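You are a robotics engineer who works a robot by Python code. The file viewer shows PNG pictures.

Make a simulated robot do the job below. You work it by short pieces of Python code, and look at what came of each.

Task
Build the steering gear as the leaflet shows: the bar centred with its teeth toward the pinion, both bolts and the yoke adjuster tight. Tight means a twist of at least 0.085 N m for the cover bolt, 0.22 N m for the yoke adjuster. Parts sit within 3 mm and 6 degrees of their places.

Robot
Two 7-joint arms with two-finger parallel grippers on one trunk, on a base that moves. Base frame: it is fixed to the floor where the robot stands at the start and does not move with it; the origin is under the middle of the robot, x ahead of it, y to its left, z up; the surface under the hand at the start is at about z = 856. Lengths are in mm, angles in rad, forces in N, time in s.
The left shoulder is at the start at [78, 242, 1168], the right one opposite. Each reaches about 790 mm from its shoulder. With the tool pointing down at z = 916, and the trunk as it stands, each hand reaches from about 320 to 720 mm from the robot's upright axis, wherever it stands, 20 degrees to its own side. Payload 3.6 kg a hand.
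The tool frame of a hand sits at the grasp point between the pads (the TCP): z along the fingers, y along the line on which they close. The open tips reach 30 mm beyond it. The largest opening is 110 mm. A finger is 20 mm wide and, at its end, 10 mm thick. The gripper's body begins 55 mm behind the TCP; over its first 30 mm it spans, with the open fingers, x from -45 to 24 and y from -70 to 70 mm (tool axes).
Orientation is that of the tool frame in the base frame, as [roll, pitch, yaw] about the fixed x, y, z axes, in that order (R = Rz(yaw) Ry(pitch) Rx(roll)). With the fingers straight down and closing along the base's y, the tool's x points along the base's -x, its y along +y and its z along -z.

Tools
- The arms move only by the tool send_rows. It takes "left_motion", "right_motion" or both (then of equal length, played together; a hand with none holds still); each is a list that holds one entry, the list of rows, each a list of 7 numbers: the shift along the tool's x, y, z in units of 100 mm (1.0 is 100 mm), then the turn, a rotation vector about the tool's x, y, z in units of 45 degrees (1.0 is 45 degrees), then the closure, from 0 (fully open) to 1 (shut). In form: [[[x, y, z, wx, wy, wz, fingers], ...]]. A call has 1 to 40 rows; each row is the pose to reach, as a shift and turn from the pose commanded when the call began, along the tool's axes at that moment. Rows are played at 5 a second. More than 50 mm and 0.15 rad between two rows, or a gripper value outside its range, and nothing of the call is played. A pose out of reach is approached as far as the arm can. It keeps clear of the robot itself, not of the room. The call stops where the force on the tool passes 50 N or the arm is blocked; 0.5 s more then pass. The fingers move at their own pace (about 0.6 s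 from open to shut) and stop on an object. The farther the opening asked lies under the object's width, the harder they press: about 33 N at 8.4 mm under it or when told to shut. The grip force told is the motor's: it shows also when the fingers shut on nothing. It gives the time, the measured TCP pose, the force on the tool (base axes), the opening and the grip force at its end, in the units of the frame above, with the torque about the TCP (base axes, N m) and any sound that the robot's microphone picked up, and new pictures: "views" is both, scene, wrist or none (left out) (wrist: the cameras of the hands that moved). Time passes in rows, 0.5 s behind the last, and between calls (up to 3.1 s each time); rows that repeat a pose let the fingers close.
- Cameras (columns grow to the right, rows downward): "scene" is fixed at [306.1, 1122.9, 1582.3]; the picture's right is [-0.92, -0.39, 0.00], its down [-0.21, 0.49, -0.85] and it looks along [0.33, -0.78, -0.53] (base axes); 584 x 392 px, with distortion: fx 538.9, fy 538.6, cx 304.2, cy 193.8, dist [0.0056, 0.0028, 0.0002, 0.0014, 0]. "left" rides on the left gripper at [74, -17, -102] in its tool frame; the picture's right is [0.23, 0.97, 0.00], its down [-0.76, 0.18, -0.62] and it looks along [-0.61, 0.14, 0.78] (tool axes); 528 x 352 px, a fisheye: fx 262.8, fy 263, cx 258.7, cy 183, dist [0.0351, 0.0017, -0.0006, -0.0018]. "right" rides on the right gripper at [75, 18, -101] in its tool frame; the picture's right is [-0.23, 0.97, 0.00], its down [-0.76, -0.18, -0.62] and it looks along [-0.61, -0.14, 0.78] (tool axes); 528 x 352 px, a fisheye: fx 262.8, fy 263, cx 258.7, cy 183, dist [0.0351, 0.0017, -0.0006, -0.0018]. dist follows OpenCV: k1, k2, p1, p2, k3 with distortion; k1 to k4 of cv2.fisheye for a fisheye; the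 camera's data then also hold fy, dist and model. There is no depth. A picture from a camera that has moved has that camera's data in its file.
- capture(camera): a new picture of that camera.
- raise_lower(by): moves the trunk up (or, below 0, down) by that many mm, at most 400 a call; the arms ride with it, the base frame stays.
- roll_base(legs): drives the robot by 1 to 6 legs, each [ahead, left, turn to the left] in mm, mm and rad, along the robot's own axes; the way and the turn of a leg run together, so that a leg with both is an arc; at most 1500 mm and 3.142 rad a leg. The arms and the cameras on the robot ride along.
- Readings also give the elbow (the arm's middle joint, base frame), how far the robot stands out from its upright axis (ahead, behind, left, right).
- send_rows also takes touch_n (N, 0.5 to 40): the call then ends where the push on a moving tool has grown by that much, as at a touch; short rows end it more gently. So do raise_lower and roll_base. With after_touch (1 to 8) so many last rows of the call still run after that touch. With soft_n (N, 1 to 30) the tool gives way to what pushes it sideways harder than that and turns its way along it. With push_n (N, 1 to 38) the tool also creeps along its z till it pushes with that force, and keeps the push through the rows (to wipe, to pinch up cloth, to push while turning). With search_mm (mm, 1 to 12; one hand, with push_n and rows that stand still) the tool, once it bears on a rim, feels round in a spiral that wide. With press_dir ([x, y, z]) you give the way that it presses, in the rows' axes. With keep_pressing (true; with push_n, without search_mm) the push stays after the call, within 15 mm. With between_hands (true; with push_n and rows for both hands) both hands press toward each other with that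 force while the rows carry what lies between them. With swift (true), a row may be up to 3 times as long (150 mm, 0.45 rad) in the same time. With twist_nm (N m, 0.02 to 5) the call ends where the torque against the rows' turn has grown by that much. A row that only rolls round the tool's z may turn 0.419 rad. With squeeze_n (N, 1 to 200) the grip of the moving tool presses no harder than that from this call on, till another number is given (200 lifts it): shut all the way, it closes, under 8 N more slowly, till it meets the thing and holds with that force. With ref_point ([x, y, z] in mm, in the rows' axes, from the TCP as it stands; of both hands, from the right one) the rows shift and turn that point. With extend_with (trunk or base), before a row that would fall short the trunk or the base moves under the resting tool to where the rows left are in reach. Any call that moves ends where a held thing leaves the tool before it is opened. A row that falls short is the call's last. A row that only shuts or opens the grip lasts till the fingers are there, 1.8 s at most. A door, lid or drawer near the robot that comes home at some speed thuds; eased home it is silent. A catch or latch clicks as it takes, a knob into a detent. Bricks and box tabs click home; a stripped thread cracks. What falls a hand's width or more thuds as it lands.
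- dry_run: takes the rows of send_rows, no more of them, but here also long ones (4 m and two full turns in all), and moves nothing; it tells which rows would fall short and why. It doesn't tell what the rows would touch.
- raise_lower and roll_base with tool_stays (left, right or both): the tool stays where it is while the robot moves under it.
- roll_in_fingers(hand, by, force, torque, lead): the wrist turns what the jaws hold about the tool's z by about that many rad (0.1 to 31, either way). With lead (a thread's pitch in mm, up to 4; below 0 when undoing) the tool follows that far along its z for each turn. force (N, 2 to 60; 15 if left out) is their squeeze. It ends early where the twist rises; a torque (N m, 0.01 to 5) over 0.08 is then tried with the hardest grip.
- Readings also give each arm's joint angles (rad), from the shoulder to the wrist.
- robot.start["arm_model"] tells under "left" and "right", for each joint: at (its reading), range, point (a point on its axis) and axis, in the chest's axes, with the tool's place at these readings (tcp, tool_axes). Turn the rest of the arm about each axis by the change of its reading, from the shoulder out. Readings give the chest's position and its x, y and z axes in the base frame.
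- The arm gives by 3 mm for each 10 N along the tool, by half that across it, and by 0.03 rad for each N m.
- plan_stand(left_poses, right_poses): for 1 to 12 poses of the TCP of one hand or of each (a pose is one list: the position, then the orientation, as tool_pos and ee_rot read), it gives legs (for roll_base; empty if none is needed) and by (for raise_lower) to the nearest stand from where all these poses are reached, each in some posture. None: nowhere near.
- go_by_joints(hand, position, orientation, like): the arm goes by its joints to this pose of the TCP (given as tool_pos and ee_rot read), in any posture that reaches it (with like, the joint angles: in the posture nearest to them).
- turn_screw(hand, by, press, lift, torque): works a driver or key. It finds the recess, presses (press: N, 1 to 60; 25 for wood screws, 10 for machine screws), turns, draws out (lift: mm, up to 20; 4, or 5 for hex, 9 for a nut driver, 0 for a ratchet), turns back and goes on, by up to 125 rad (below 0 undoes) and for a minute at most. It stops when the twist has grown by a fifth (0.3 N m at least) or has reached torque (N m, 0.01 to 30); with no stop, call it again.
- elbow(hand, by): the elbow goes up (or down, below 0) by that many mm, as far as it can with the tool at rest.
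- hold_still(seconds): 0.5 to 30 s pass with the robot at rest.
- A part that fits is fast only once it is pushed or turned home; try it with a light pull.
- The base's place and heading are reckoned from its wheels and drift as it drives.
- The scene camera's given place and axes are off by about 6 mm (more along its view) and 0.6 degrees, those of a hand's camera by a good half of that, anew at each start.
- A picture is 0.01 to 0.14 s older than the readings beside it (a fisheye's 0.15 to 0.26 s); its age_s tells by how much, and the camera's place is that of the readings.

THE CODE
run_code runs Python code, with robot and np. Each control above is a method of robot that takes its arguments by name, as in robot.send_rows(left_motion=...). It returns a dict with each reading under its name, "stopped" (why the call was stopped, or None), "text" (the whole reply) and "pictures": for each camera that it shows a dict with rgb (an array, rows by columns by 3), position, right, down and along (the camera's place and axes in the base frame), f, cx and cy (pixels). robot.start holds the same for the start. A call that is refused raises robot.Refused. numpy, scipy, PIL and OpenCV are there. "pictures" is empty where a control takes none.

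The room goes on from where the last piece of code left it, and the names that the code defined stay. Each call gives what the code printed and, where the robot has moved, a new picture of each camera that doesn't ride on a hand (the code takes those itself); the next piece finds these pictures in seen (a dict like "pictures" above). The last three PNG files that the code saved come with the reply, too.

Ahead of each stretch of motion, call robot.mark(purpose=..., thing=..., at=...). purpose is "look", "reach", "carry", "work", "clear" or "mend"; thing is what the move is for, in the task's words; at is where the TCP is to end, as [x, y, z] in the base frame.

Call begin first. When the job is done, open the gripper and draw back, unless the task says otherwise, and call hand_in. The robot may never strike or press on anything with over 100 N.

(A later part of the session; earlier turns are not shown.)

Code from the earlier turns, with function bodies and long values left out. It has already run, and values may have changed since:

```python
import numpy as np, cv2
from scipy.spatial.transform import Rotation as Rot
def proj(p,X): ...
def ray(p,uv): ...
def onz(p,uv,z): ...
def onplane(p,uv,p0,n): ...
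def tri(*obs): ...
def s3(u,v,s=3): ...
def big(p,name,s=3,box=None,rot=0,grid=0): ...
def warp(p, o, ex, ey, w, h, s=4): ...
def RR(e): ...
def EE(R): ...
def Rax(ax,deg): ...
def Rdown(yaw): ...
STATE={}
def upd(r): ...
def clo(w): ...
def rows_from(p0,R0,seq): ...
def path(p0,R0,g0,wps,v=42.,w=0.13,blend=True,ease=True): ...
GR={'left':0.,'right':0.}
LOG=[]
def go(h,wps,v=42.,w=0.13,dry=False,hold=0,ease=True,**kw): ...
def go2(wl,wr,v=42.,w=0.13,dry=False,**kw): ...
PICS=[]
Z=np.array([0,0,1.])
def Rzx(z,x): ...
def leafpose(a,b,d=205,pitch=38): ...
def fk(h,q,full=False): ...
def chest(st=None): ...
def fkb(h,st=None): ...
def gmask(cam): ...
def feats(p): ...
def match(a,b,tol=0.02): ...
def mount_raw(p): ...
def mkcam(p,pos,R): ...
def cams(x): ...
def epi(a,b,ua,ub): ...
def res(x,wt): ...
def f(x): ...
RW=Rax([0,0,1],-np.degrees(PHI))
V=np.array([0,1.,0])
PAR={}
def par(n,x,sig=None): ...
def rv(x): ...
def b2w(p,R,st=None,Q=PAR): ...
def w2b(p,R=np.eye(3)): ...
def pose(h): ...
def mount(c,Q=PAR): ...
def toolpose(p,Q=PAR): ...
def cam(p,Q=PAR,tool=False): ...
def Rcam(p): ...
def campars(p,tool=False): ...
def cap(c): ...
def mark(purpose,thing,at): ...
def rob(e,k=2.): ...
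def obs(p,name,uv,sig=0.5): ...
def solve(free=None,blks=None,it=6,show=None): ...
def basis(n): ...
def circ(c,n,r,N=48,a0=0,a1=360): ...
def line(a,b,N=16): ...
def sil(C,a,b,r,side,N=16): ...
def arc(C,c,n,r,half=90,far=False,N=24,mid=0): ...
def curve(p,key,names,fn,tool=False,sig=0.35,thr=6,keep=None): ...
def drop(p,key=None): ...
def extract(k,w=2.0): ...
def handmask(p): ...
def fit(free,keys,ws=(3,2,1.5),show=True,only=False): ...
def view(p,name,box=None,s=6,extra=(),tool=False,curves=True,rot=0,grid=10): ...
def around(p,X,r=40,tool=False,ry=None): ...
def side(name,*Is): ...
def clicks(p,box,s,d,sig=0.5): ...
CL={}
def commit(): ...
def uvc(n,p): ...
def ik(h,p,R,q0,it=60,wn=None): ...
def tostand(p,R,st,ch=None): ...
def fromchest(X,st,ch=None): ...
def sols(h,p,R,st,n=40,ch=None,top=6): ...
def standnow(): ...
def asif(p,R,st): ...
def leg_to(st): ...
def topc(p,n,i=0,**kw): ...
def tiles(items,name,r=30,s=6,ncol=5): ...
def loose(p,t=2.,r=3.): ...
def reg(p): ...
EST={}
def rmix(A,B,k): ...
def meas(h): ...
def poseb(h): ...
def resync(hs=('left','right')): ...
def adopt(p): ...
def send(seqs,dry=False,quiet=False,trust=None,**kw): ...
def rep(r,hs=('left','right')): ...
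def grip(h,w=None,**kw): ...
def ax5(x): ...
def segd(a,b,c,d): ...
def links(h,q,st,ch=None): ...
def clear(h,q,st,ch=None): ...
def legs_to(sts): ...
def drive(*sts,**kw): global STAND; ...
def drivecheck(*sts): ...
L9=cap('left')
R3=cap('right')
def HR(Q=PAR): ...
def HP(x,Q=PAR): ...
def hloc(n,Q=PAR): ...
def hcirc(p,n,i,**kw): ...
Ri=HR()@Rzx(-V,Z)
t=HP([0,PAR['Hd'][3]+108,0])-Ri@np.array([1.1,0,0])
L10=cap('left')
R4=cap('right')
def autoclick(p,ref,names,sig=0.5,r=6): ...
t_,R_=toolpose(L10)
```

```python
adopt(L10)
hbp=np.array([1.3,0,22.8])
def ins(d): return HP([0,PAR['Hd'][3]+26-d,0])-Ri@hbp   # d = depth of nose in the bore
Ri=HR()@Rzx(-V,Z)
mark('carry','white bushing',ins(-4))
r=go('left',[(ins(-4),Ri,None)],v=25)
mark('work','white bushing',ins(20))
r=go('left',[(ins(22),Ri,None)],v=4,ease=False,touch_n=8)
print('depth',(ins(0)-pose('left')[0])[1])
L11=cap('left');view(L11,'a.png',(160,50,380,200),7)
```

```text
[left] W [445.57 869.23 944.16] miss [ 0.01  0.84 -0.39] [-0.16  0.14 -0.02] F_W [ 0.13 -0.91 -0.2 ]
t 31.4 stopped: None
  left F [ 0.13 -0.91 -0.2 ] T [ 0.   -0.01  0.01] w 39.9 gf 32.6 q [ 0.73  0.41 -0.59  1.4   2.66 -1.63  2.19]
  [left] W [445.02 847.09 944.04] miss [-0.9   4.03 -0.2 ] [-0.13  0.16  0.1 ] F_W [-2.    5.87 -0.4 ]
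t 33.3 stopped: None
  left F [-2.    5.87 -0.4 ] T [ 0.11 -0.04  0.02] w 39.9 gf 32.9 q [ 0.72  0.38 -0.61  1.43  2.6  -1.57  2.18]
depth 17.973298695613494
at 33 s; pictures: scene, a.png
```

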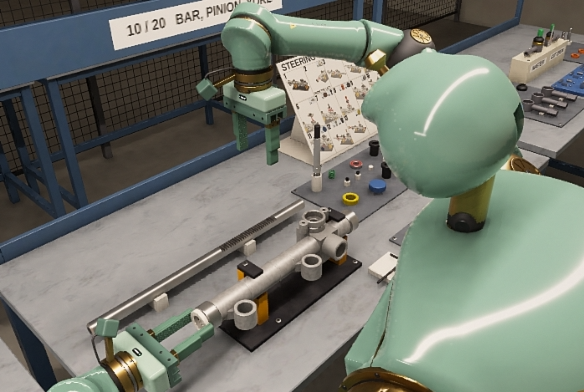

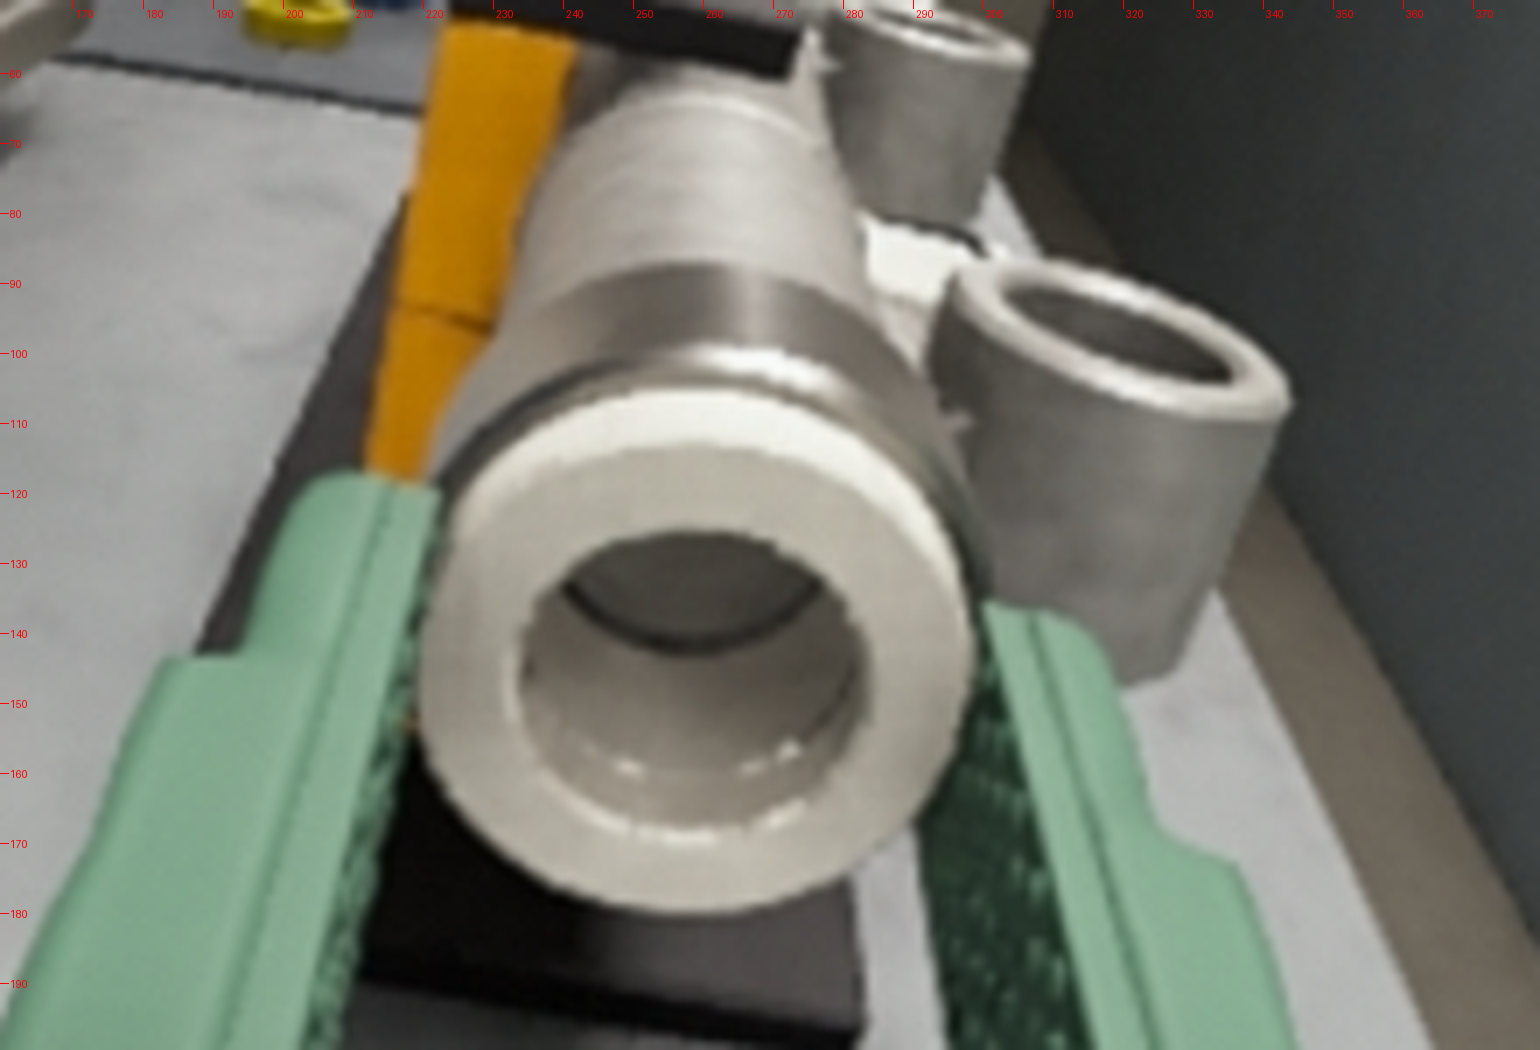

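```python
def press(h,n,rows=6,**kw):
    r=robot.send_rows(**{h+'_motion':[[[0,0,0,0,0,0,GR[h]]]*rows]},push_n=n,**kw);upd(r);LOG.append({k:v for k,v in r.items() if k!='pictures'});resync((h,))
    print('  [%s] W'%h,pose(h)[0],'meanF',RW@np.array(r.get(h+'_mean force',[0,0,0])));rep(r,(h,));return r
r=press('left',25,6)
print('depth',(ins(0)-pose('left')[0])[1])
L12=cap('left')
side('a.png',view(L11,'tmp.jpg',(205,80,315,190),8),view(L12,'tmp.jpg',(205,80,315,190),8))
```

```text
[left] W [444.84 847.02 944.04] meanF [-5.63 20.87 -0.39]
t 34.7 stopped: None
  left F [-7.34 25.66 -0.2 ] T [ 0.03  0.   -0.12] w 39.9 gf 32.9 q [ 0.72  0.38 -0.61  1.43  2.59 -1.56  2.18]
depth 18.04508532419777
at 35 s; pictures: scene, a.png
```

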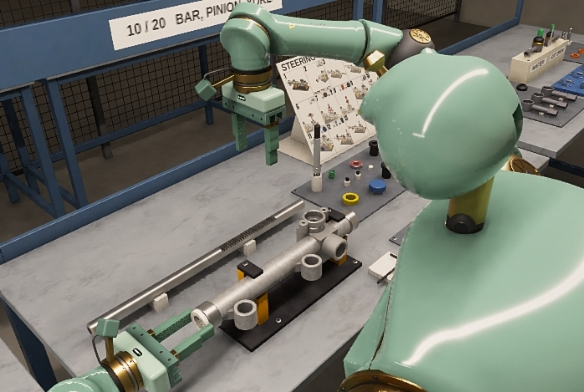

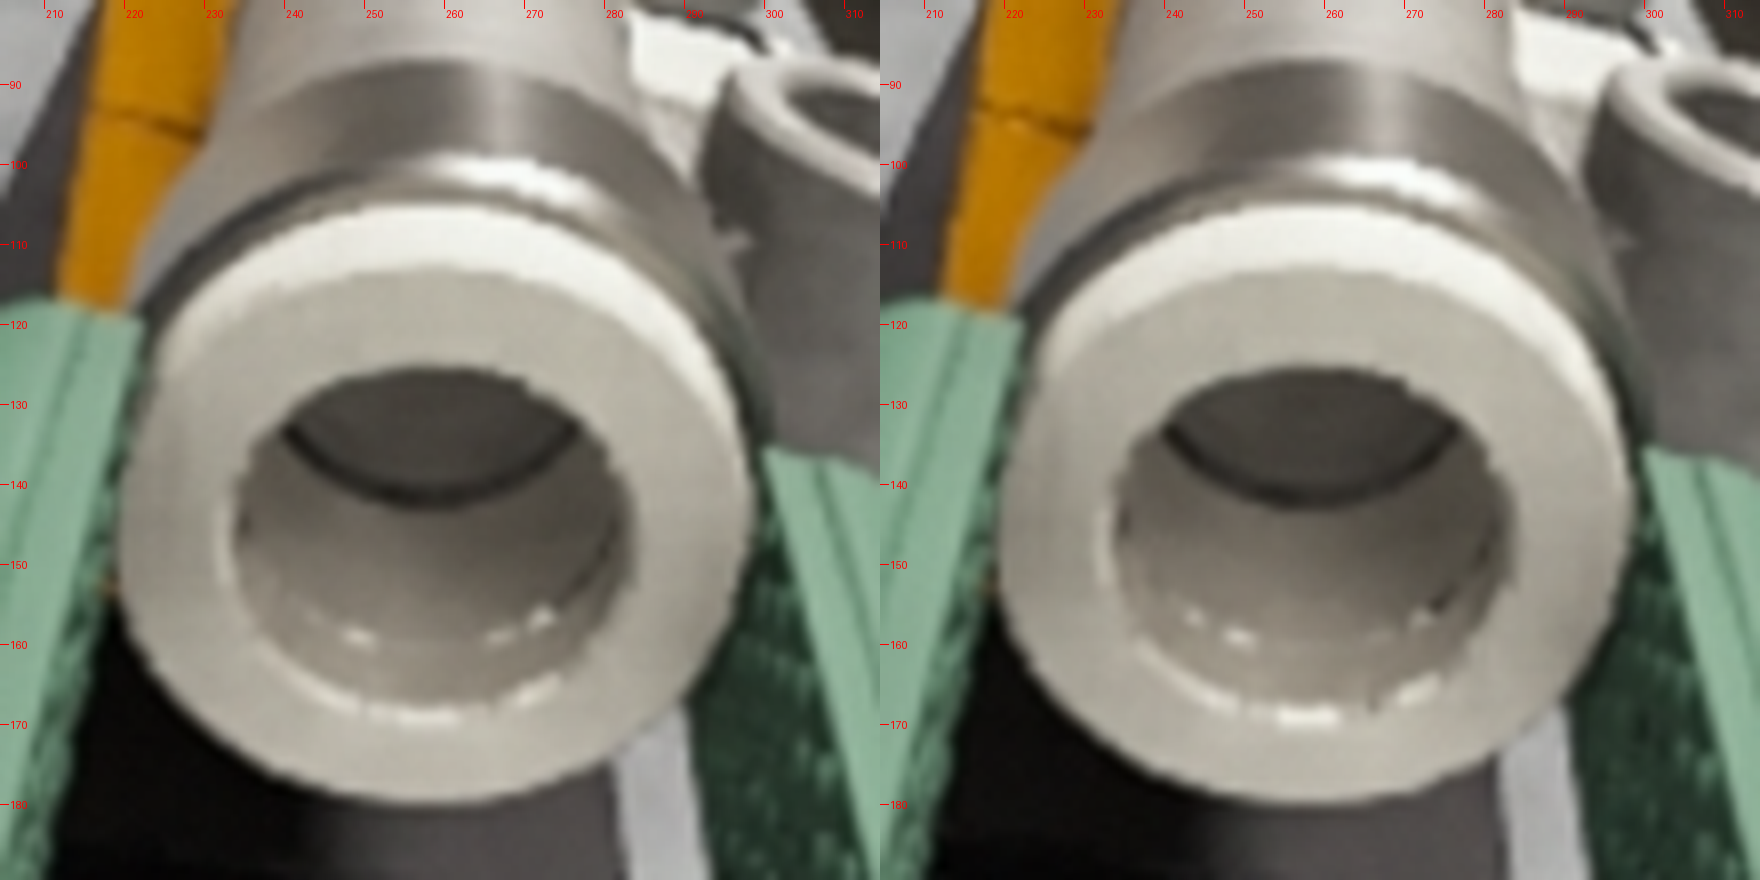

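```python
p,R=pose('left');a=R[:,2]
mark('work','white bushing',p-a*14)
r=send({'left':[(p-a*1,R,clo(47)),(p-a*3,R,clo(47)),(p-a*10,R,clo(47)),(p-a*15,R,clo(47))]})
L13=cap('left');view(L13,'a.png',(190,70,330,190),8)
```

```text
[left] W [446.98 848.7  944.44] miss [  2.31 -13.33   0.42] [ 0.05 -0.04  0.23] F_W [ 0.05  0.44 -0.7 ]
t 36.0 stopped: None
  left F [ 0.05  0.44 -0.7 ] T [0.   0.02 0.01] w 47.2 gf 0.1 q [ 0.73  0.38 -0.61  1.43  2.6  -1.57  2.18]
at 36 s; pictures: scene, a.png
```

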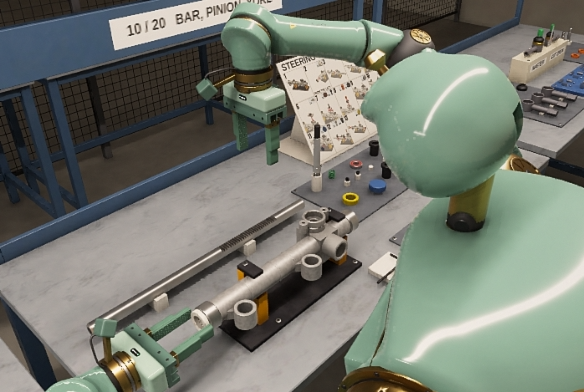

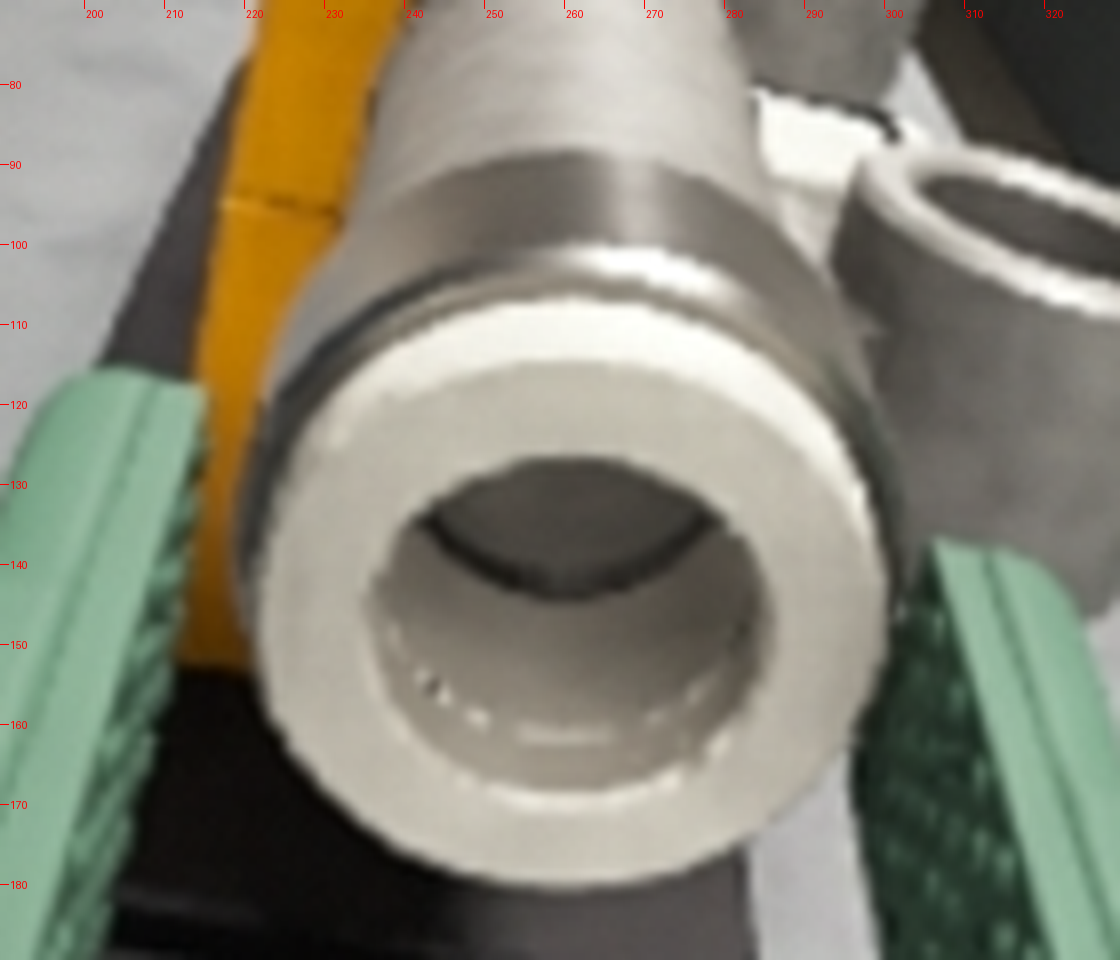

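```python
def resync(hs=('left','right'),comp=True):
    for h in hs:
        m,Rm=meas(h);F=np.array(STATE[h+'_force'],float)
        if comp and np.linalg.norm(F)>2.5 and h not in LOADED:
            Ft=Rm.T@F;m=m-Rm@(Ft*[.28,.28,.52])
        EST[h]=(m,Rm)
LOADED=set()
def actual(h): return b2w(*meas(h))
src=open('lib7.py').read().split('def send')[1].split('def rep')[0]
exec('def send'+src.replace("EST[h]=(m,Rm)","resync((h,))").replace("%h,pose(h)[0]","%h,actual(h)[0]"))
def press(h,n,rows=6,**kw):
    r=robot.send_rows(**{h+'_motion':[[[0,0,0,0,0,0,GR[h]]]*rows]},push_n=n,**kw);upd(r);LOG.append({k:v for k,v in r.items() if k!='pictures'});resync((h,))
    print('  [%s] W'%h,actual(h)[0],'meanF',RW@np.array(r.get(h+'_mean force',[0,0,0])));rep(r,(h,));return r
fL=PAR['Hd'][3]
def ax(d): return HP([0,fL+30+d,0])   # tips d from the left face
mark('work','white bushing',ax(6))
r=send({'left':[(ax(8),Ri,clo(47)),(ax(13),Ri,clo(47)),(ax(14),Ri,clo(26)),(ax(14),Ri,clo(25)),(ax(11),Ri,clo(25))]})
r=press('left',25,9)
print('tips from face',actual('left')[0][1]-ax(0)[1])
L14=cap('left');side('a.png',view(L13,'tmp.jpg',(205,80,315,190),8),view(L14,'tmp.jpg',(205,70,315,180),8))
```

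```text
[left] W [445.31 856.1  944.14] miss [-0.44 -1.17 -1.4 ] [-0.06  0.14  0.04] F_W [-0.41 -0.05  0.9 ]
t 37.6 stopped: None
  left F [-0.41 -0.05  0.9 ] T [ 0.02  0.02 -0.02] w 25.5 gf 0.1 q [ 0.73  0.4  -0.61  1.42  2.63 -1.59  2.18]
  [left] W [444.99 854.15 945.64] meanF [-1.77 20.16  2.16]
t 39.7 stopped: None
  left F [-2.57 26.61  3.  ] T [-0.05 -0.01 -0.08] w 25.4 gf 0.1 q [ 0.73  0.39 -0.61  1.43  2.61 -1.57  2.18]
tips from face 7.881916043036313
at 40 s; pictures: scene, a.png
```

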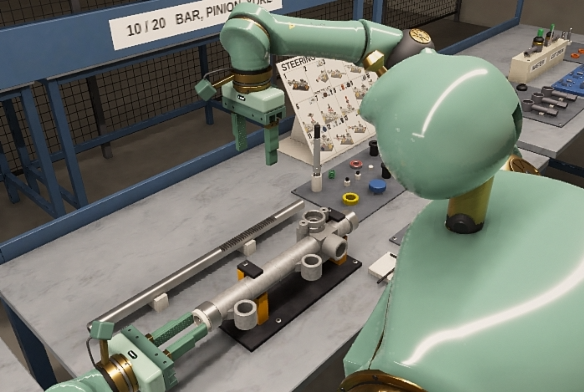

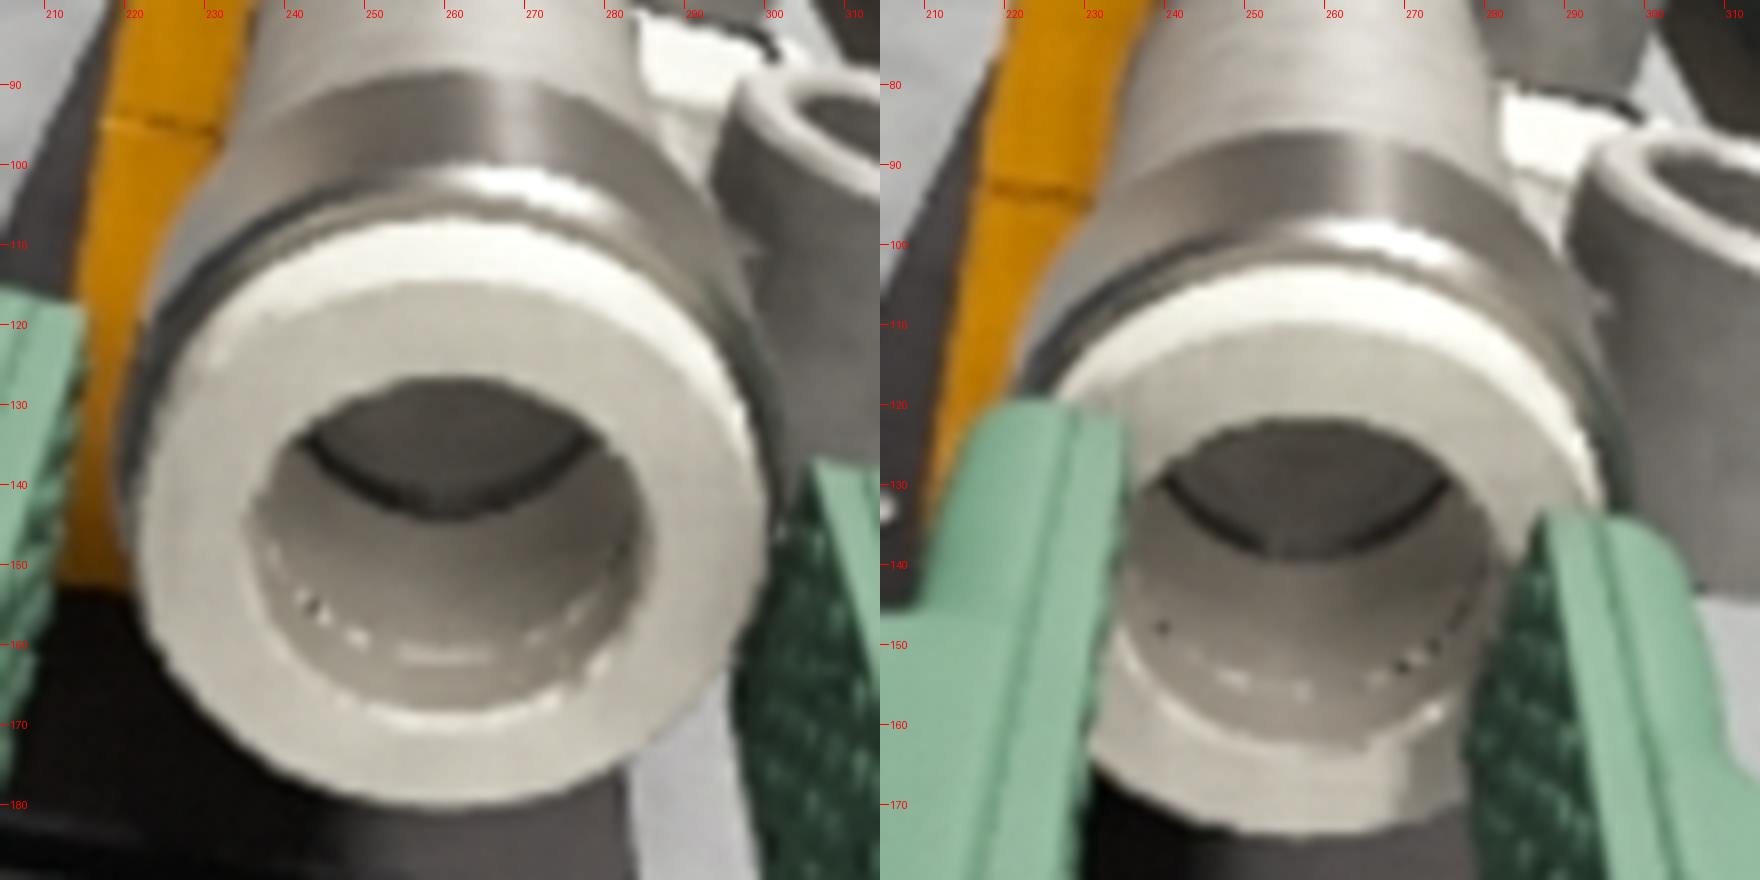

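```python
par('collar',[22,23],[5,1]) # length, radius
par('bD',[20,12.6,8,21,26,11.8],[.5,.5,1,.3,1,1]) # face r, mouth r, flange t, flange r, length, bore r
for p in(L11,L12,L13,L14):
    loose(p,3,3)
    n='bp%d'%p['id'];par(n,[0,7.9,0],[1,2,1])
    c=lambda Q,n=n,d=0:HP(Q[n]+[0,Q['Hd'][3]-d,0],Q)
    curve(p,'col',['H','Hd','collar'],lambda Q,C:arc(C,HP([0,Q['Hd'][3]-Q['collar'][0],0],Q),HR(Q)@V,Q['collar'][1],40,N=20))
    curve(p,'face',['H','Hd',n,'bD'],lambda Q,C,c=c:circ(c(Q),HR(Q)@V,Q['bD'][0],60),thr=4)
    curve(p,'mouth',['H','Hd',n,'bD'],lambda Q,C,c=c:arc(C,c(Q),HR(Q)@V,Q['bD'][1],70))
    curve(p,'fl',['H','Hd',n,'bD'],lambda Q,C,c=c:arc(C,c(Q,d=Q['bD'][2]),HR(Q)@V,Q['bD'][3],45))
    for i in(0,1): topc(p,'eye2',i)
    curve(p,'tubeA',['H','Hd','rtube'],lambda Q,C:sil(C,HP([0,190,0],Q),HP([0,262,0],Q),Q['rtube'][0],1),thr=4)
par('rtube',[20],2)
ids=[p['id'] for p in(L11,L12,L13,L14)]
fit(['collar','bD','rtube']+['bp%d'%i for i in ids]+['e%d'%i for i in ids],lambda k:k[0] in ids,(3,2,1.5),show=['collar','bD','rtube']+['bp%d'%i for i in ids]+['e%d'%i for i in ids])
side('a.png',*[view(p,'tmp.jpg',(205,55,350,190),6) for p in(L13,L14)])
```

```text
cost 296 n 662 last step 0.10
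  collar [18.3  23.39] +- [1.28 0.36]
  bD [20.05 13.36  7.58 20.81 26.   11.8 ] +- [0.12 0.09 0.47 0.18 1.   1.  ]
  rtube [20.32] +- [0.18]
  bp25 [ 0.14  9.33 -0.26] +- [0.21 0.81 0.41]
  bp26 [ 0.28  9.33 -0.25] +- [0.21 0.8  0.41]
  bp27 [-0.19  9.07 -0.59] +- [0.21 0.82 0.42]
  bp28 [ 0.44  9.51 -1.19] +- [0.32 0.93 0.46]
  e25 [ 0.93 -0.04  0.05  2.38 -1.23 -3.14] +- [0.24 0.67 0.28 2.45 2.46 2.4 ]
  e26 [ 1.23 -0.04  0.06  1.7  -0.67 -0.55] +- [0.23 0.66 0.28 2.44 2.48 2.39]
  e27 [ 0.13 -0.24  0.69  1.62 -0.08 -2.58] +- [0.24 0.67 0.29 2.43 2.47 2.4 ]
  e28 [-0.02 -0.71 -2.03  0.04  0.86 -1.12] +- [0.31 0.86 0.35 2.66 2.76 2.7 ]
at 40 s; pictures: a.png
```

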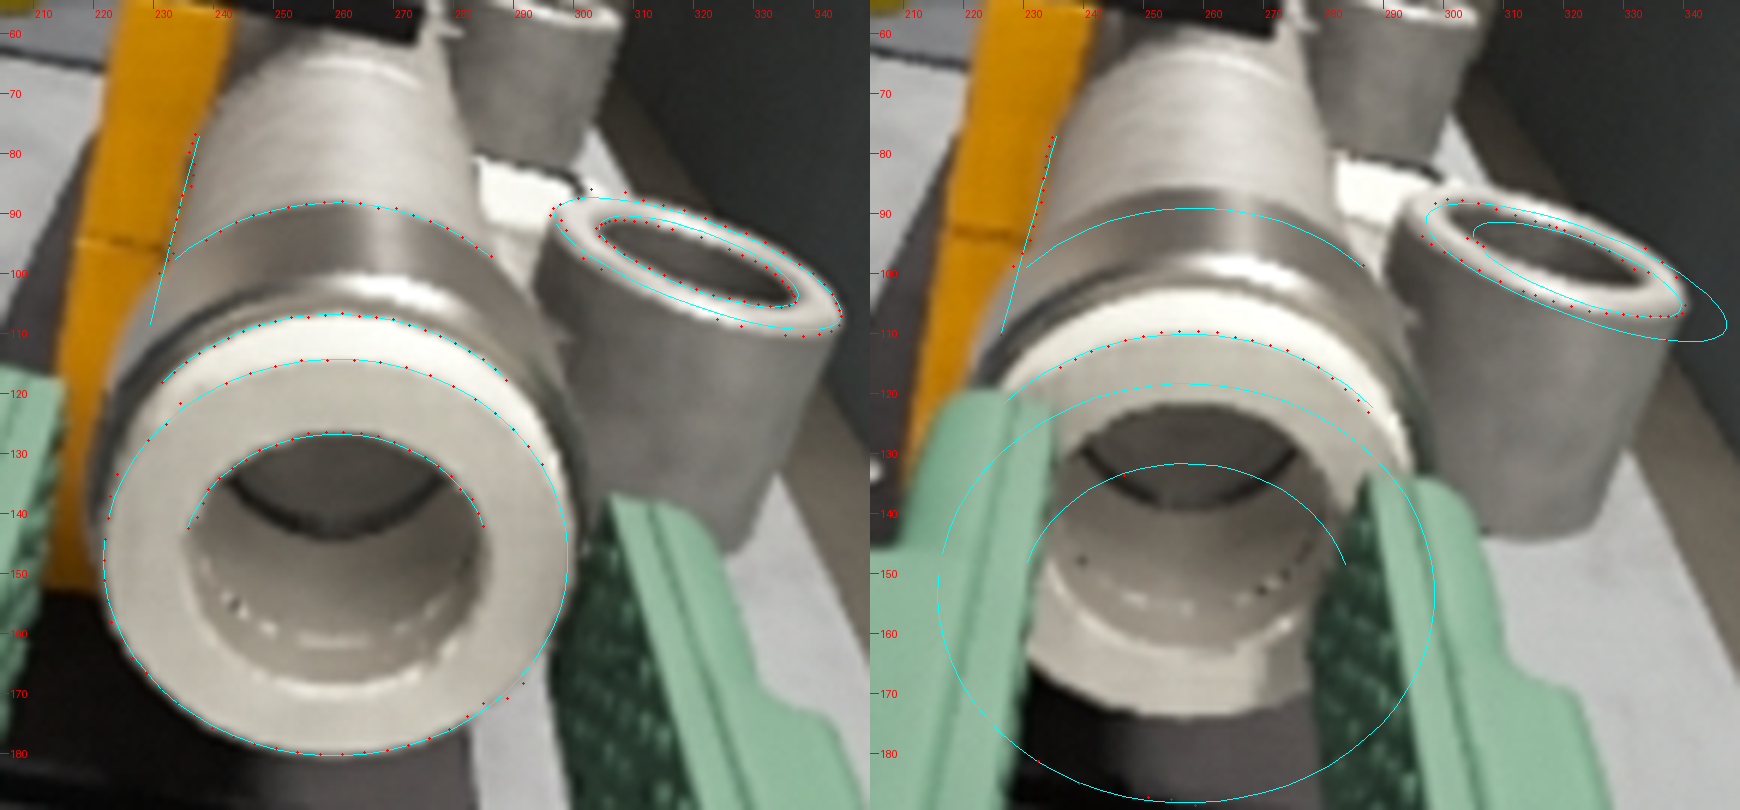

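```python
def cap(c):
    r=robot.capture(camera=c);p=r['pictures'][c]
    if c in('left','right'):
        p['tcp'],p['Rt']=poseb(c);p['w']=STATE[c+'_width']
        if np.linalg.norm(p['tcp']-meas(c)[0])>2.2: p['tcp'],p['Rt']=meas(c)
    p['cam']=c;p['id']=len(PICS);PICS.append(p);reg(p);return p
L14['tcp'],L14['Rt']=meas('left');PAR['e28'][:]=0;PAR['bp28'][:]=PAR['bp26']
fit(['collar','bD','rtube']+['bp%d'%i for i in ids]+['e%d'%i for i in ids],lambda k:k[0] in ids,(3,2,1.5),show=['collar','bD','rtube']+['bp%d'%i for i in ids]+['e%d'%i for i in ids])
side('a.png',*[view(p,'tmp.jpg',(205,55,350,190),6) for p in(L13,L14)])
```

```text
cost 287 n 739 last step 0.03
  collar [18.59 23.23] +- [1.2  0.34]
  bD [20.02 13.4   7.34 20.87 26.   11.8 ] +- [0.12 0.09 0.45 0.17 1.   1.  ]
  rtube [20.36] +- [0.17]
  bp25 [ 0.16  9.54 -0.25] +- [0.22 0.8  0.41]
  bp26 [ 0.32  9.51 -0.24] +- [0.21 0.8  0.41]
  bp27 [-0.17  9.34 -0.54] +- [0.21 0.81 0.41]
  bp28 [-0.23  8.29 -0.76] +- [0.23 0.86 0.42]
  e25 [ 0.91  0.04  0.01  2.49 -0.71 -2.72] +- [0.24 0.66 0.28 2.42 2.43 2.41]
  e26 [ 1.24  0.02 -0.01  1.54 -0.34 -0.44] +- [0.23 0.65 0.28 2.42 2.44 2.37]
  e27 [ 0.13 -0.07  0.67  1.06  0.52 -2.12] +- [0.23 0.66 0.28 2.42 2.44 2.38]
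  e28 [ 0.78  0.02 -0.07  2.08 -0.73 -3.14] +- [0.26 0.7  0.3  2.43 2.45 2.46]
at 40 s; pictures: a.png
```

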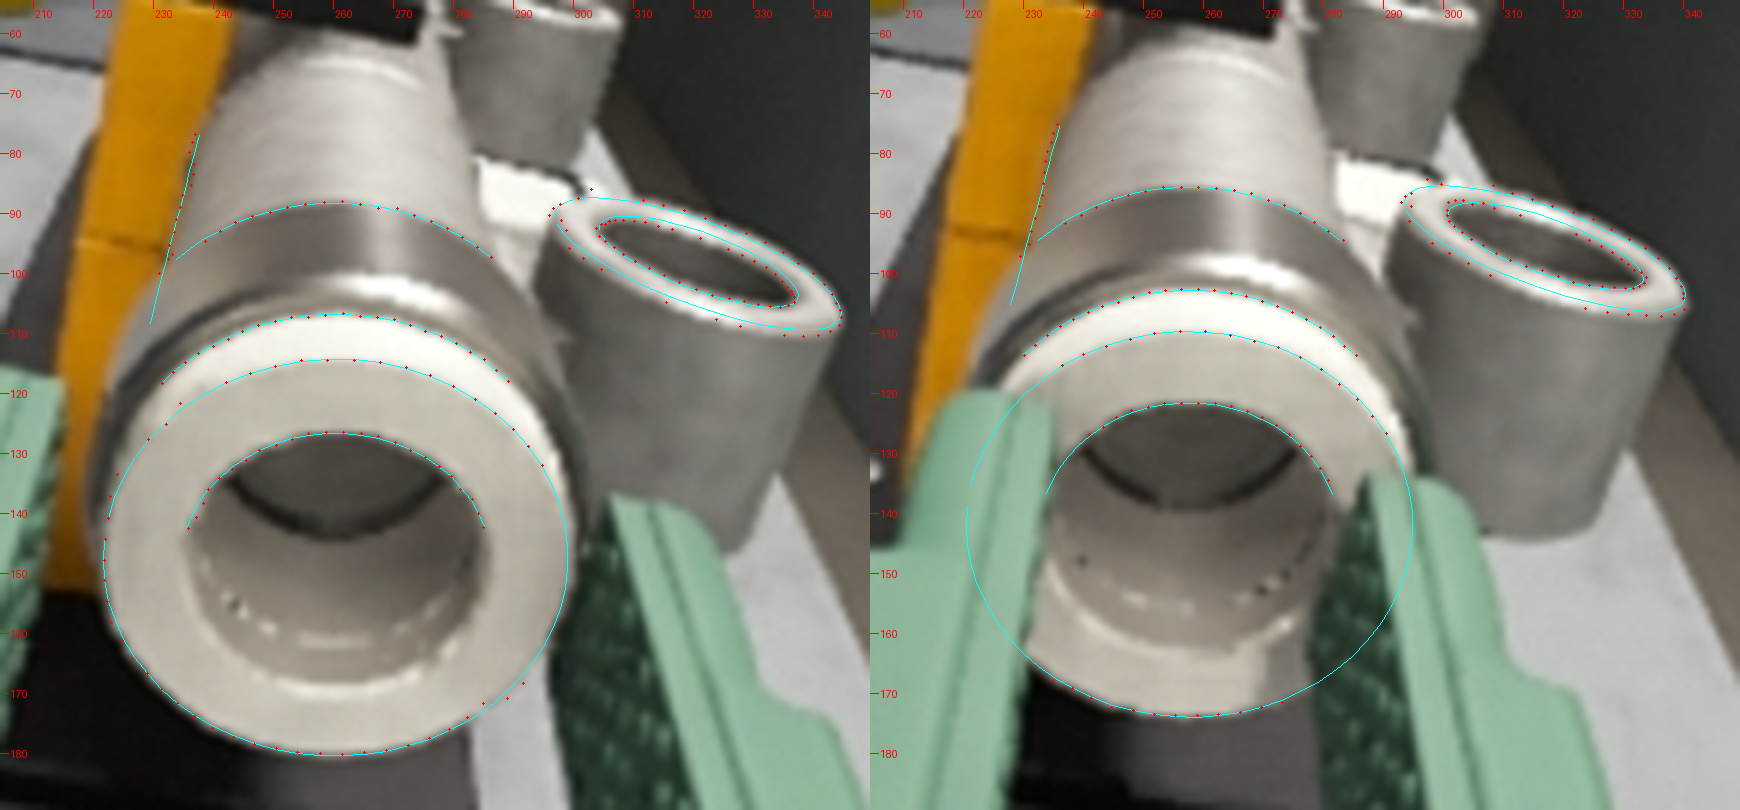

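```python
print(pose('left')[0]-ax(0))
mark('work','white bushing',ax(2.5))
o=np.array([-0.6,0,-0.3])
r=send({'left':[(ax(5)+o,Ri,clo(25)),(ax(11)+o,Ri,clo(25)),(ax(12)+o,Ri,clo(47)),(ax(11)+o,Ri,clo(47)),(ax(5)+o,Ri,clo(47)),(ax(2.8)+o,Ri,clo(47)),(ax(2.8)+o,Ri,1.)]})
L15=cap('left')
print(actual('left')[0]-ax(0))
p,R=pose('left')
r=send({'left':[(p-R[:,2]*d,R,1.) for d in(1.5,3,4.5,6,6,6)]},touch_n=5)
L16=cap('left');print(actual('left')[0]-ax(0))
side('a.png',*[view(p,'tmp.jpg',(205,55,350,190),6) for p in(L15,L16)])
```

```text
[-0.04 -5.95 -0.71]
  [left] W [444.03 850.78 945.74] miss [-1.22  1.72  0.5 ] [ 0.4   0.02 -0.36] F_W [ 0.79  1.58 -1.1 ]
t 42.0 stopped: None
  left F [ 0.79  1.58 -1.1 ] T [ 0.04 -0.02  0.04] w 39.5 gf 33.0 q [ 0.74  0.4  -0.62  1.43  2.62 -1.57  2.18]
[-1.87  4.51  0.2 ]
  [left] W [445.2  856.38 946.14] miss [0.26 0.96 0.78] [ 0.16  0.04 -0.15] F_W [ 0.47  0.29 -0.04]
t 43.4 stopped: None
  left F [-0.26  0.97  0.4 ] T [ 0.01 -0.05  0.03] w 39.5 gf 32.6 q [ 0.74  0.41 -0.62  1.42  2.63 -1.58  2.18]
[-0.7  10.11  0.6 ]
at 43 s; pictures: scene, a.png
```

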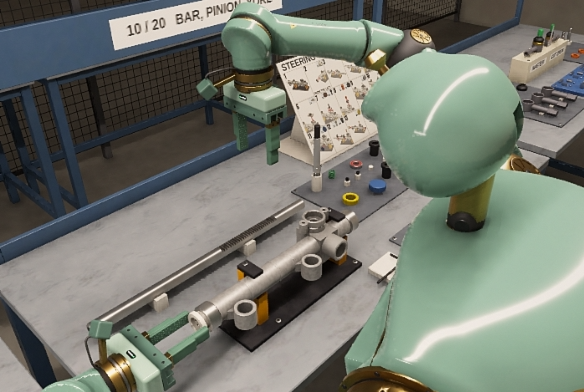

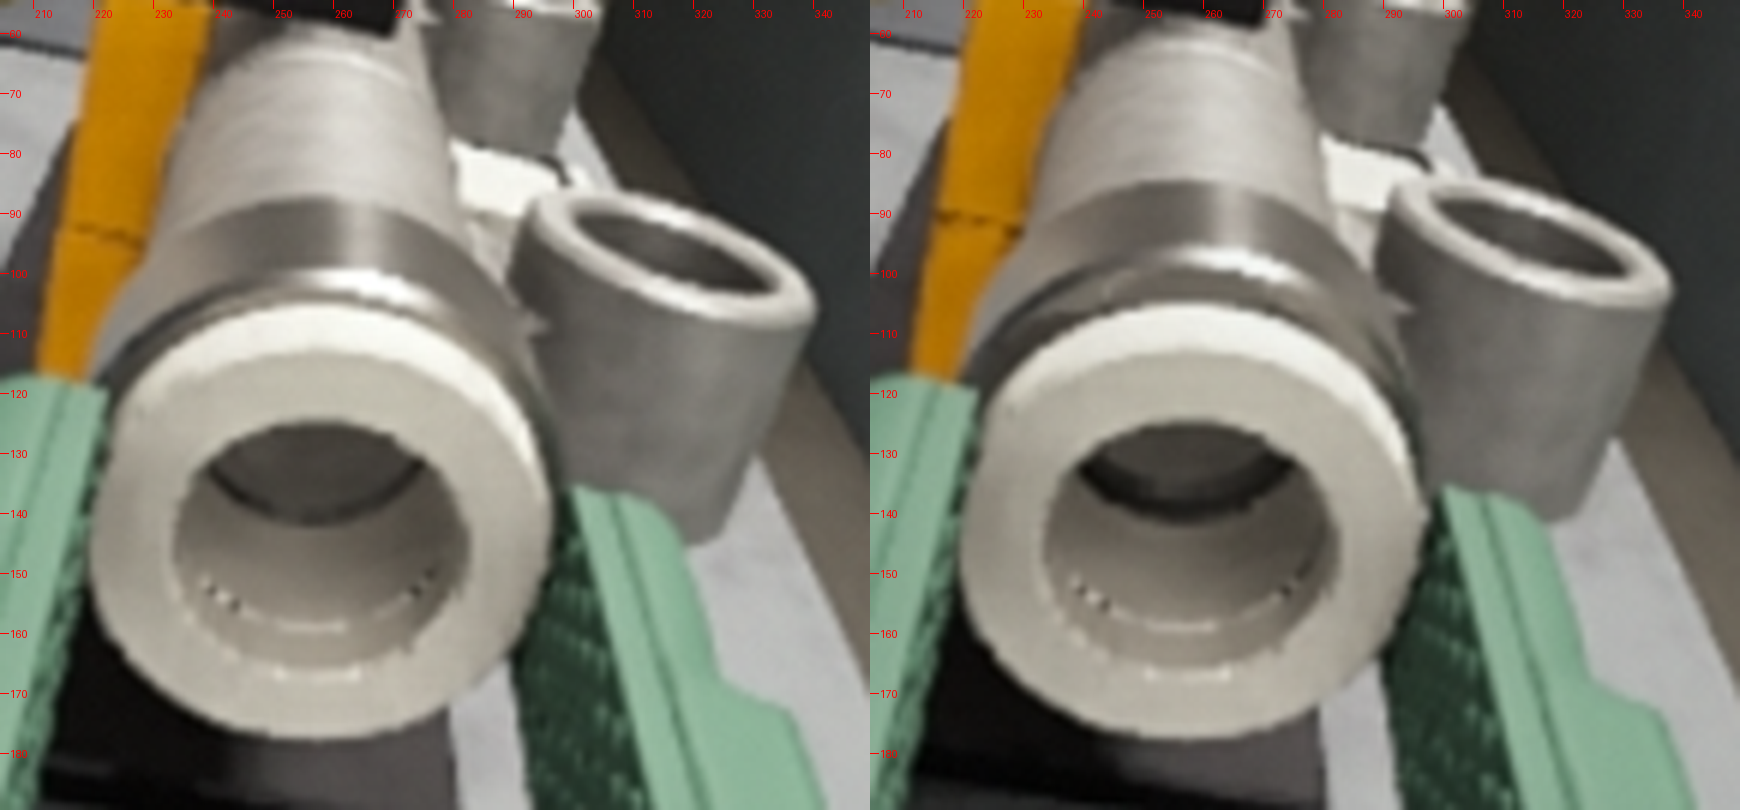

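```python
par('hb2',[1,0,26,0,0],[3,1,3,30,30])
curve(L16,'hb0',['hb2','bD'],lambda Q,C:circ(Q['hb2'][:3],ax5(Q['hb2']),Q['bD'][0],60),tool=True,thr=4)
curve(L16,'hb1',['hb2','bD'],lambda Q,C:arc(C,Q['hb2'][:3],ax5(Q['hb2']),Q['bD'][1],70),tool=True)
curve(L16,'col',['H','Hd','collar'],lambda Q,C:arc(C,HP([0,Q['Hd'][3]-Q['collar'][0],0],Q),HR(Q)@V,Q['collar'][1],40,N=20))
for i in(0,1): topc(L16,'eye2',i)
fit(['hb2','e%d'%L16['id']],lambda k:k[0]==L16['id'],(3,2,1.5))
t_,R_=toolpose(L16);print('bush in housing',HR().T@(t_+R_@PAR['hb2'][:3]-PAR['endL']), R_@ax5(PAR['hb2']))
adopt(L16)
hbp=PAR['hb2'][:3].copy()
def ins(d): return HP([0,fL+26-d,-0.3])-Ri@hbp
mark('mend','white bushing',ins(18))
r=go('left',[(ins(-3),Ri,None)],v=10)
r=go('left',[(ins(19),Ri,None)],v=4,ease=False,touch_n=3)
print('depth',(ins(0)-actual('left')[0])[1])
```

```text
cost 91 n 172 last step 0.10
  hb2 [ -0.54  -0.03  25.35   3.01 -15.89] +- [0.22 0.07 0.4  8.35 8.44]
bush in housing [-0.84 14.25 -0.35] [ 0.02 -1.   -0.  ]
  [left] W [445.17 870.4  945.75] miss [-0.35 -0.21 -0.03] [-0.13 -0.08  0.04] F_W [-0.58 -0.43  0.2 ]
t 44.3 stopped: None
  left F [-0.58 -0.43  0.2 ] T [ 0.04 -0.01 -0.02] w 39.5 gf 33.2 q [ 0.74  0.43 -0.61  1.41  2.67 -1.61  2.17]
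  [left] W [443.32 868.51 945.55] miss [-2.4  19.91 -0.24] [-0.08 -0.06 -0.13] F_W [-0.73 -0.06  0.3 ]
t 45.4 stopped: stopped in row 3 (left hand): the force on the tool changed by as much as was asked; the commanded pose now lies on the row's line, as far along as the tool got
  left F [-0.73 -0.06  0.3 ] T [ 0.02  0.04 -0.04] w 39.5 gf 32.6 q [ 0.74  0.42 -0.61  1.41  2.66 -1.6   2.17]
  extra {'stopped in row 3 (left hand)': "the force on the tool changed by as much as was asked; the commanded pose now lies on the row's line, as far along as the tool got"}
depth -0.8952073409612922
at 45 s; pictures: scene
```

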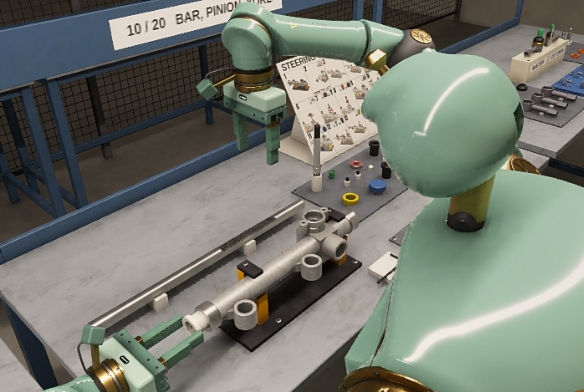

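```python
L17=cap('left');p=L17;loose(p)
curve(p,'hb0',['hb2','bD'],lambda Q,C:circ(Q['hb2'][:3],ax5(Q['hb2']),Q['bD'][0],60),tool=True,thr=4)
curve(p,'hb1',['hb2','bD'],lambda Q,C:arc(C,Q['hb2'][:3],ax5(Q['hb2']),Q['bD'][1],70),tool=True)
curve(p,'col',['H','Hd','collar'],lambda Q,C:arc(C,HP([0,Q['Hd'][3]-Q['collar'][0],0],Q),HR(Q)@V,Q['collar'][1],40,N=20))
for i in(0,1): topc(p,'eye2',i)
fit(['e%d'%p['id']],lambda k:k[0]==p['id'],(3,2,1.5))
t_,R_=toolpose(p);print('nose in housing',HR().T@(t_+R_@(PAR['hb2'][:3]+26*ax5(PAR['hb2']))-PAR['endL']),t_)
side('a.png',*[view(p,'tmp.jpg',(205,55,350,190),6) for p in(L16,L17)])
```

```text
cost 38 n 85 last step 0.04
nose in housing [ 0.17  0.01 -0.06] [445.47 867.62 946.02]
at 45 s; pictures: a.png
```

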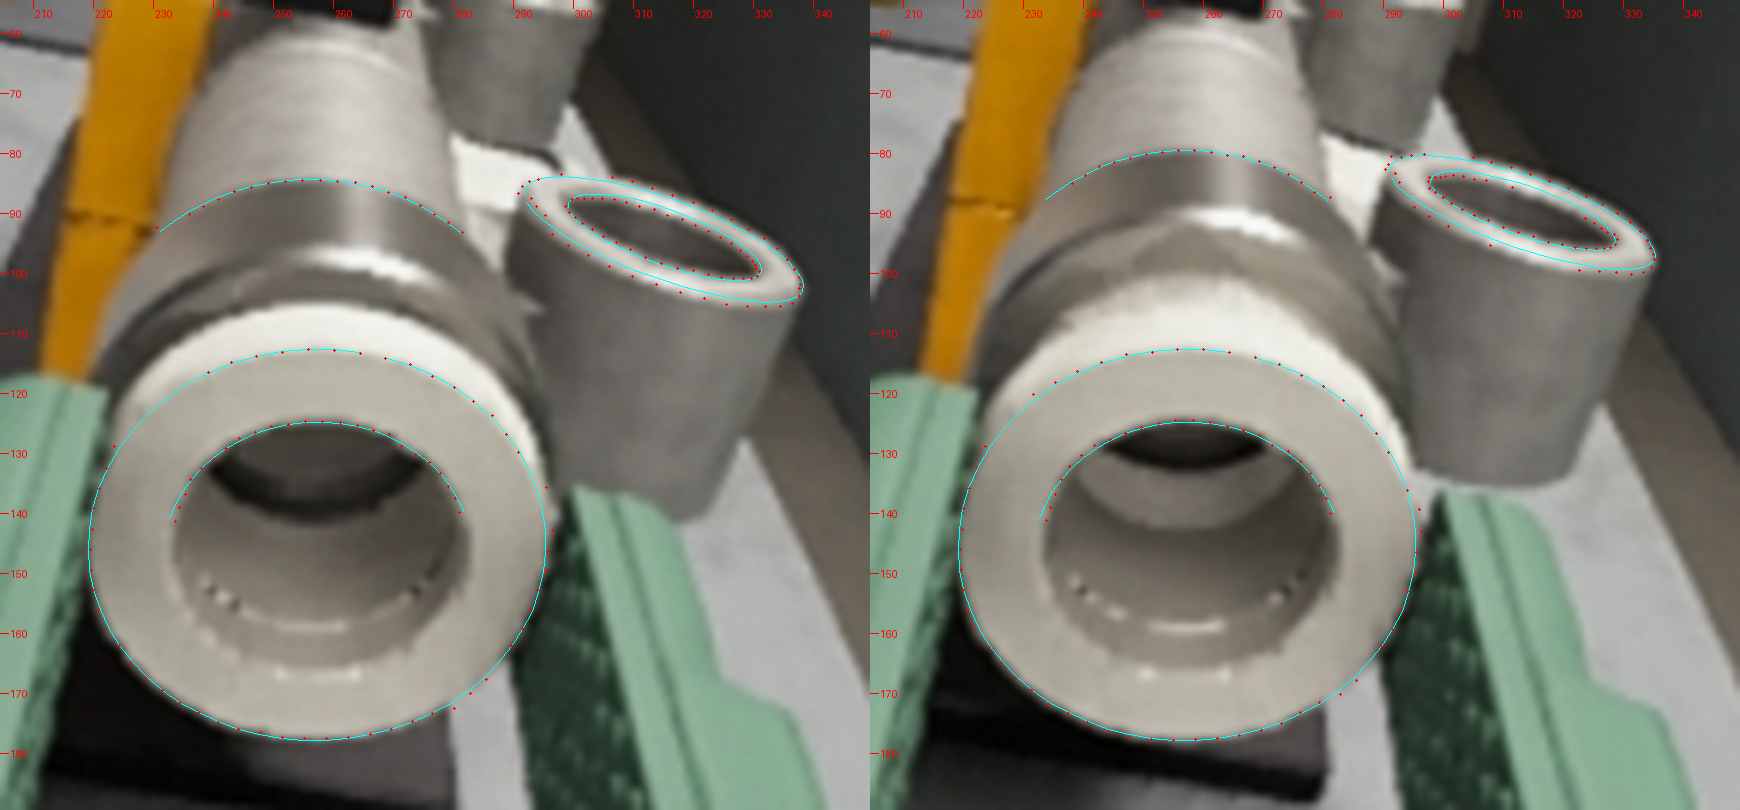

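```python
lib9=r'''
def send(seqs,dry=False,quiet=False,trust=None,**kw):
    n=max(len(s) for s in seqs.values())
    a={}
    for h,s in seqs.items():
        s=list(s)+[s[-1]]*(n-len(s))
        a[h+'_motion']=[rows_from(*pose(h),s)]
    if dry:
        r=robot.dry_run(**a); print(r['text']); return r
    r=robot.send_rows(**a,**kw); upd(r); LOG.append({k:v for k,v in r.items() if k!='pictures'})
    for h,s in seqs.items():
        GR[h]=s[-1][2];t,R=w2b(*s[-1][:2]);m,Rm=meas(h);d=np.linalg.norm(t-EST[h][0])
        e=m-t;er=np.degrees(Rot.from_matrix(Rm@R.T).as_rotvec())
        if r['stopped'] and "row's line" in r['stopped'] and 'after_touch' not in kw:
            Ps=np.array([EST[h][0]]+[w2b(x[0])[0] for x in s]);Rs=[EST[h][1]]+[w2b(x[0],x[1])[1] for x in s]
            tt=np.linspace(0,len(Ps)-1,400*len(Ps));X=np.array([np.interp(tt,np.arange(len(Ps)),Ps[:,k]) for k in range(3)]).T
            i=np.linalg.norm(X-m,axis=1).argmin();j=min(int(tt[i]),len(Ps)-2);Rl=rmix(Rs[j],Rs[j+1],tt[i]-j)
            EST[h]=(X[i],Rl if Rot.from_matrix(Rl.T@Rm).magnitude()<0.02 else Rm)
        elif r['stopped'] or any(k in kw for k in('push_n','soft_n','after_touch')) or (trust is None and (np.linalg.norm(e)>3.5+0.6*np.linalg.norm(r[h+'_force']) or np.abs(er).max()>3)): resync((h,));print('  (resynced)')
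        else:
            k=trust if trust is not None else (0.1 if d<70 else 0.3)
            if np.linalg.norm(r[h+'_force'])>2.5 and trust is None: k=0
            EST[h]=(t+k*e,rmix(R,Rm,min(1,2*k)))
        if not quiet: print('  [%s] read'%h,actual(h)[0],'est',pose(h)[0],'miss',RW@e,RW@er,'F',RW@np.array(r.get(h+'_mean force',r[h+'_force'])))
    if not quiet: rep(r,tuple(seqs))
    return r
def rep(r,hs=('left','right')):
    print('t',r.get('time_s'),'stopped:',r.get('stopped'))
    for h in hs:
        print(' ',h,'F',RW@r[h+'_force'],'T',RW@r[h+'_torque'],'w',r[h+'_width'],'gf',r[h+'_finger_force'],'q',np.round(r[h+'_joint angles'],2))
    known=set(robot.start.keys())
    for ln in r['text'].split('\n'):
        if ln.split(':')[0] not in known and 'mean force' not in ln and 'joints allow' not in ln and ln!=r.get('stopped'): print('  >',ln)
'''
open('lib9.py','w').write(lib9);exec(lib9)
mark('work','white bushing',ins(19))
r=press('left',36,3,search_mm=2)
print('depth',(ins(0)-actual('left')[0])[1])
L18=cap('left');view(L18,'a.png',(205,55,350,190),8)
```

```text
[left] W [445.84 847.19 945.64] meanF [-1.31  7.96  2.11]
t 57.1 stopped: stopped in row 3 (left hand): it sank and bears again, or is held from two sides; the commanded pose is now the measured one
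  left F [-0.84  6.74  0.3 ] T [ 0.02  0.01 -0.04] w 39.4 gf 33.6 q [ 0.73  0.4  -0.64  1.43  2.64 -1.54  2.16]
  > the left tool went since the first touch: [-1.1, -3.3, -0.7]
depth 20.421112444727783
at 57 s; pictures: scene, a.png
```

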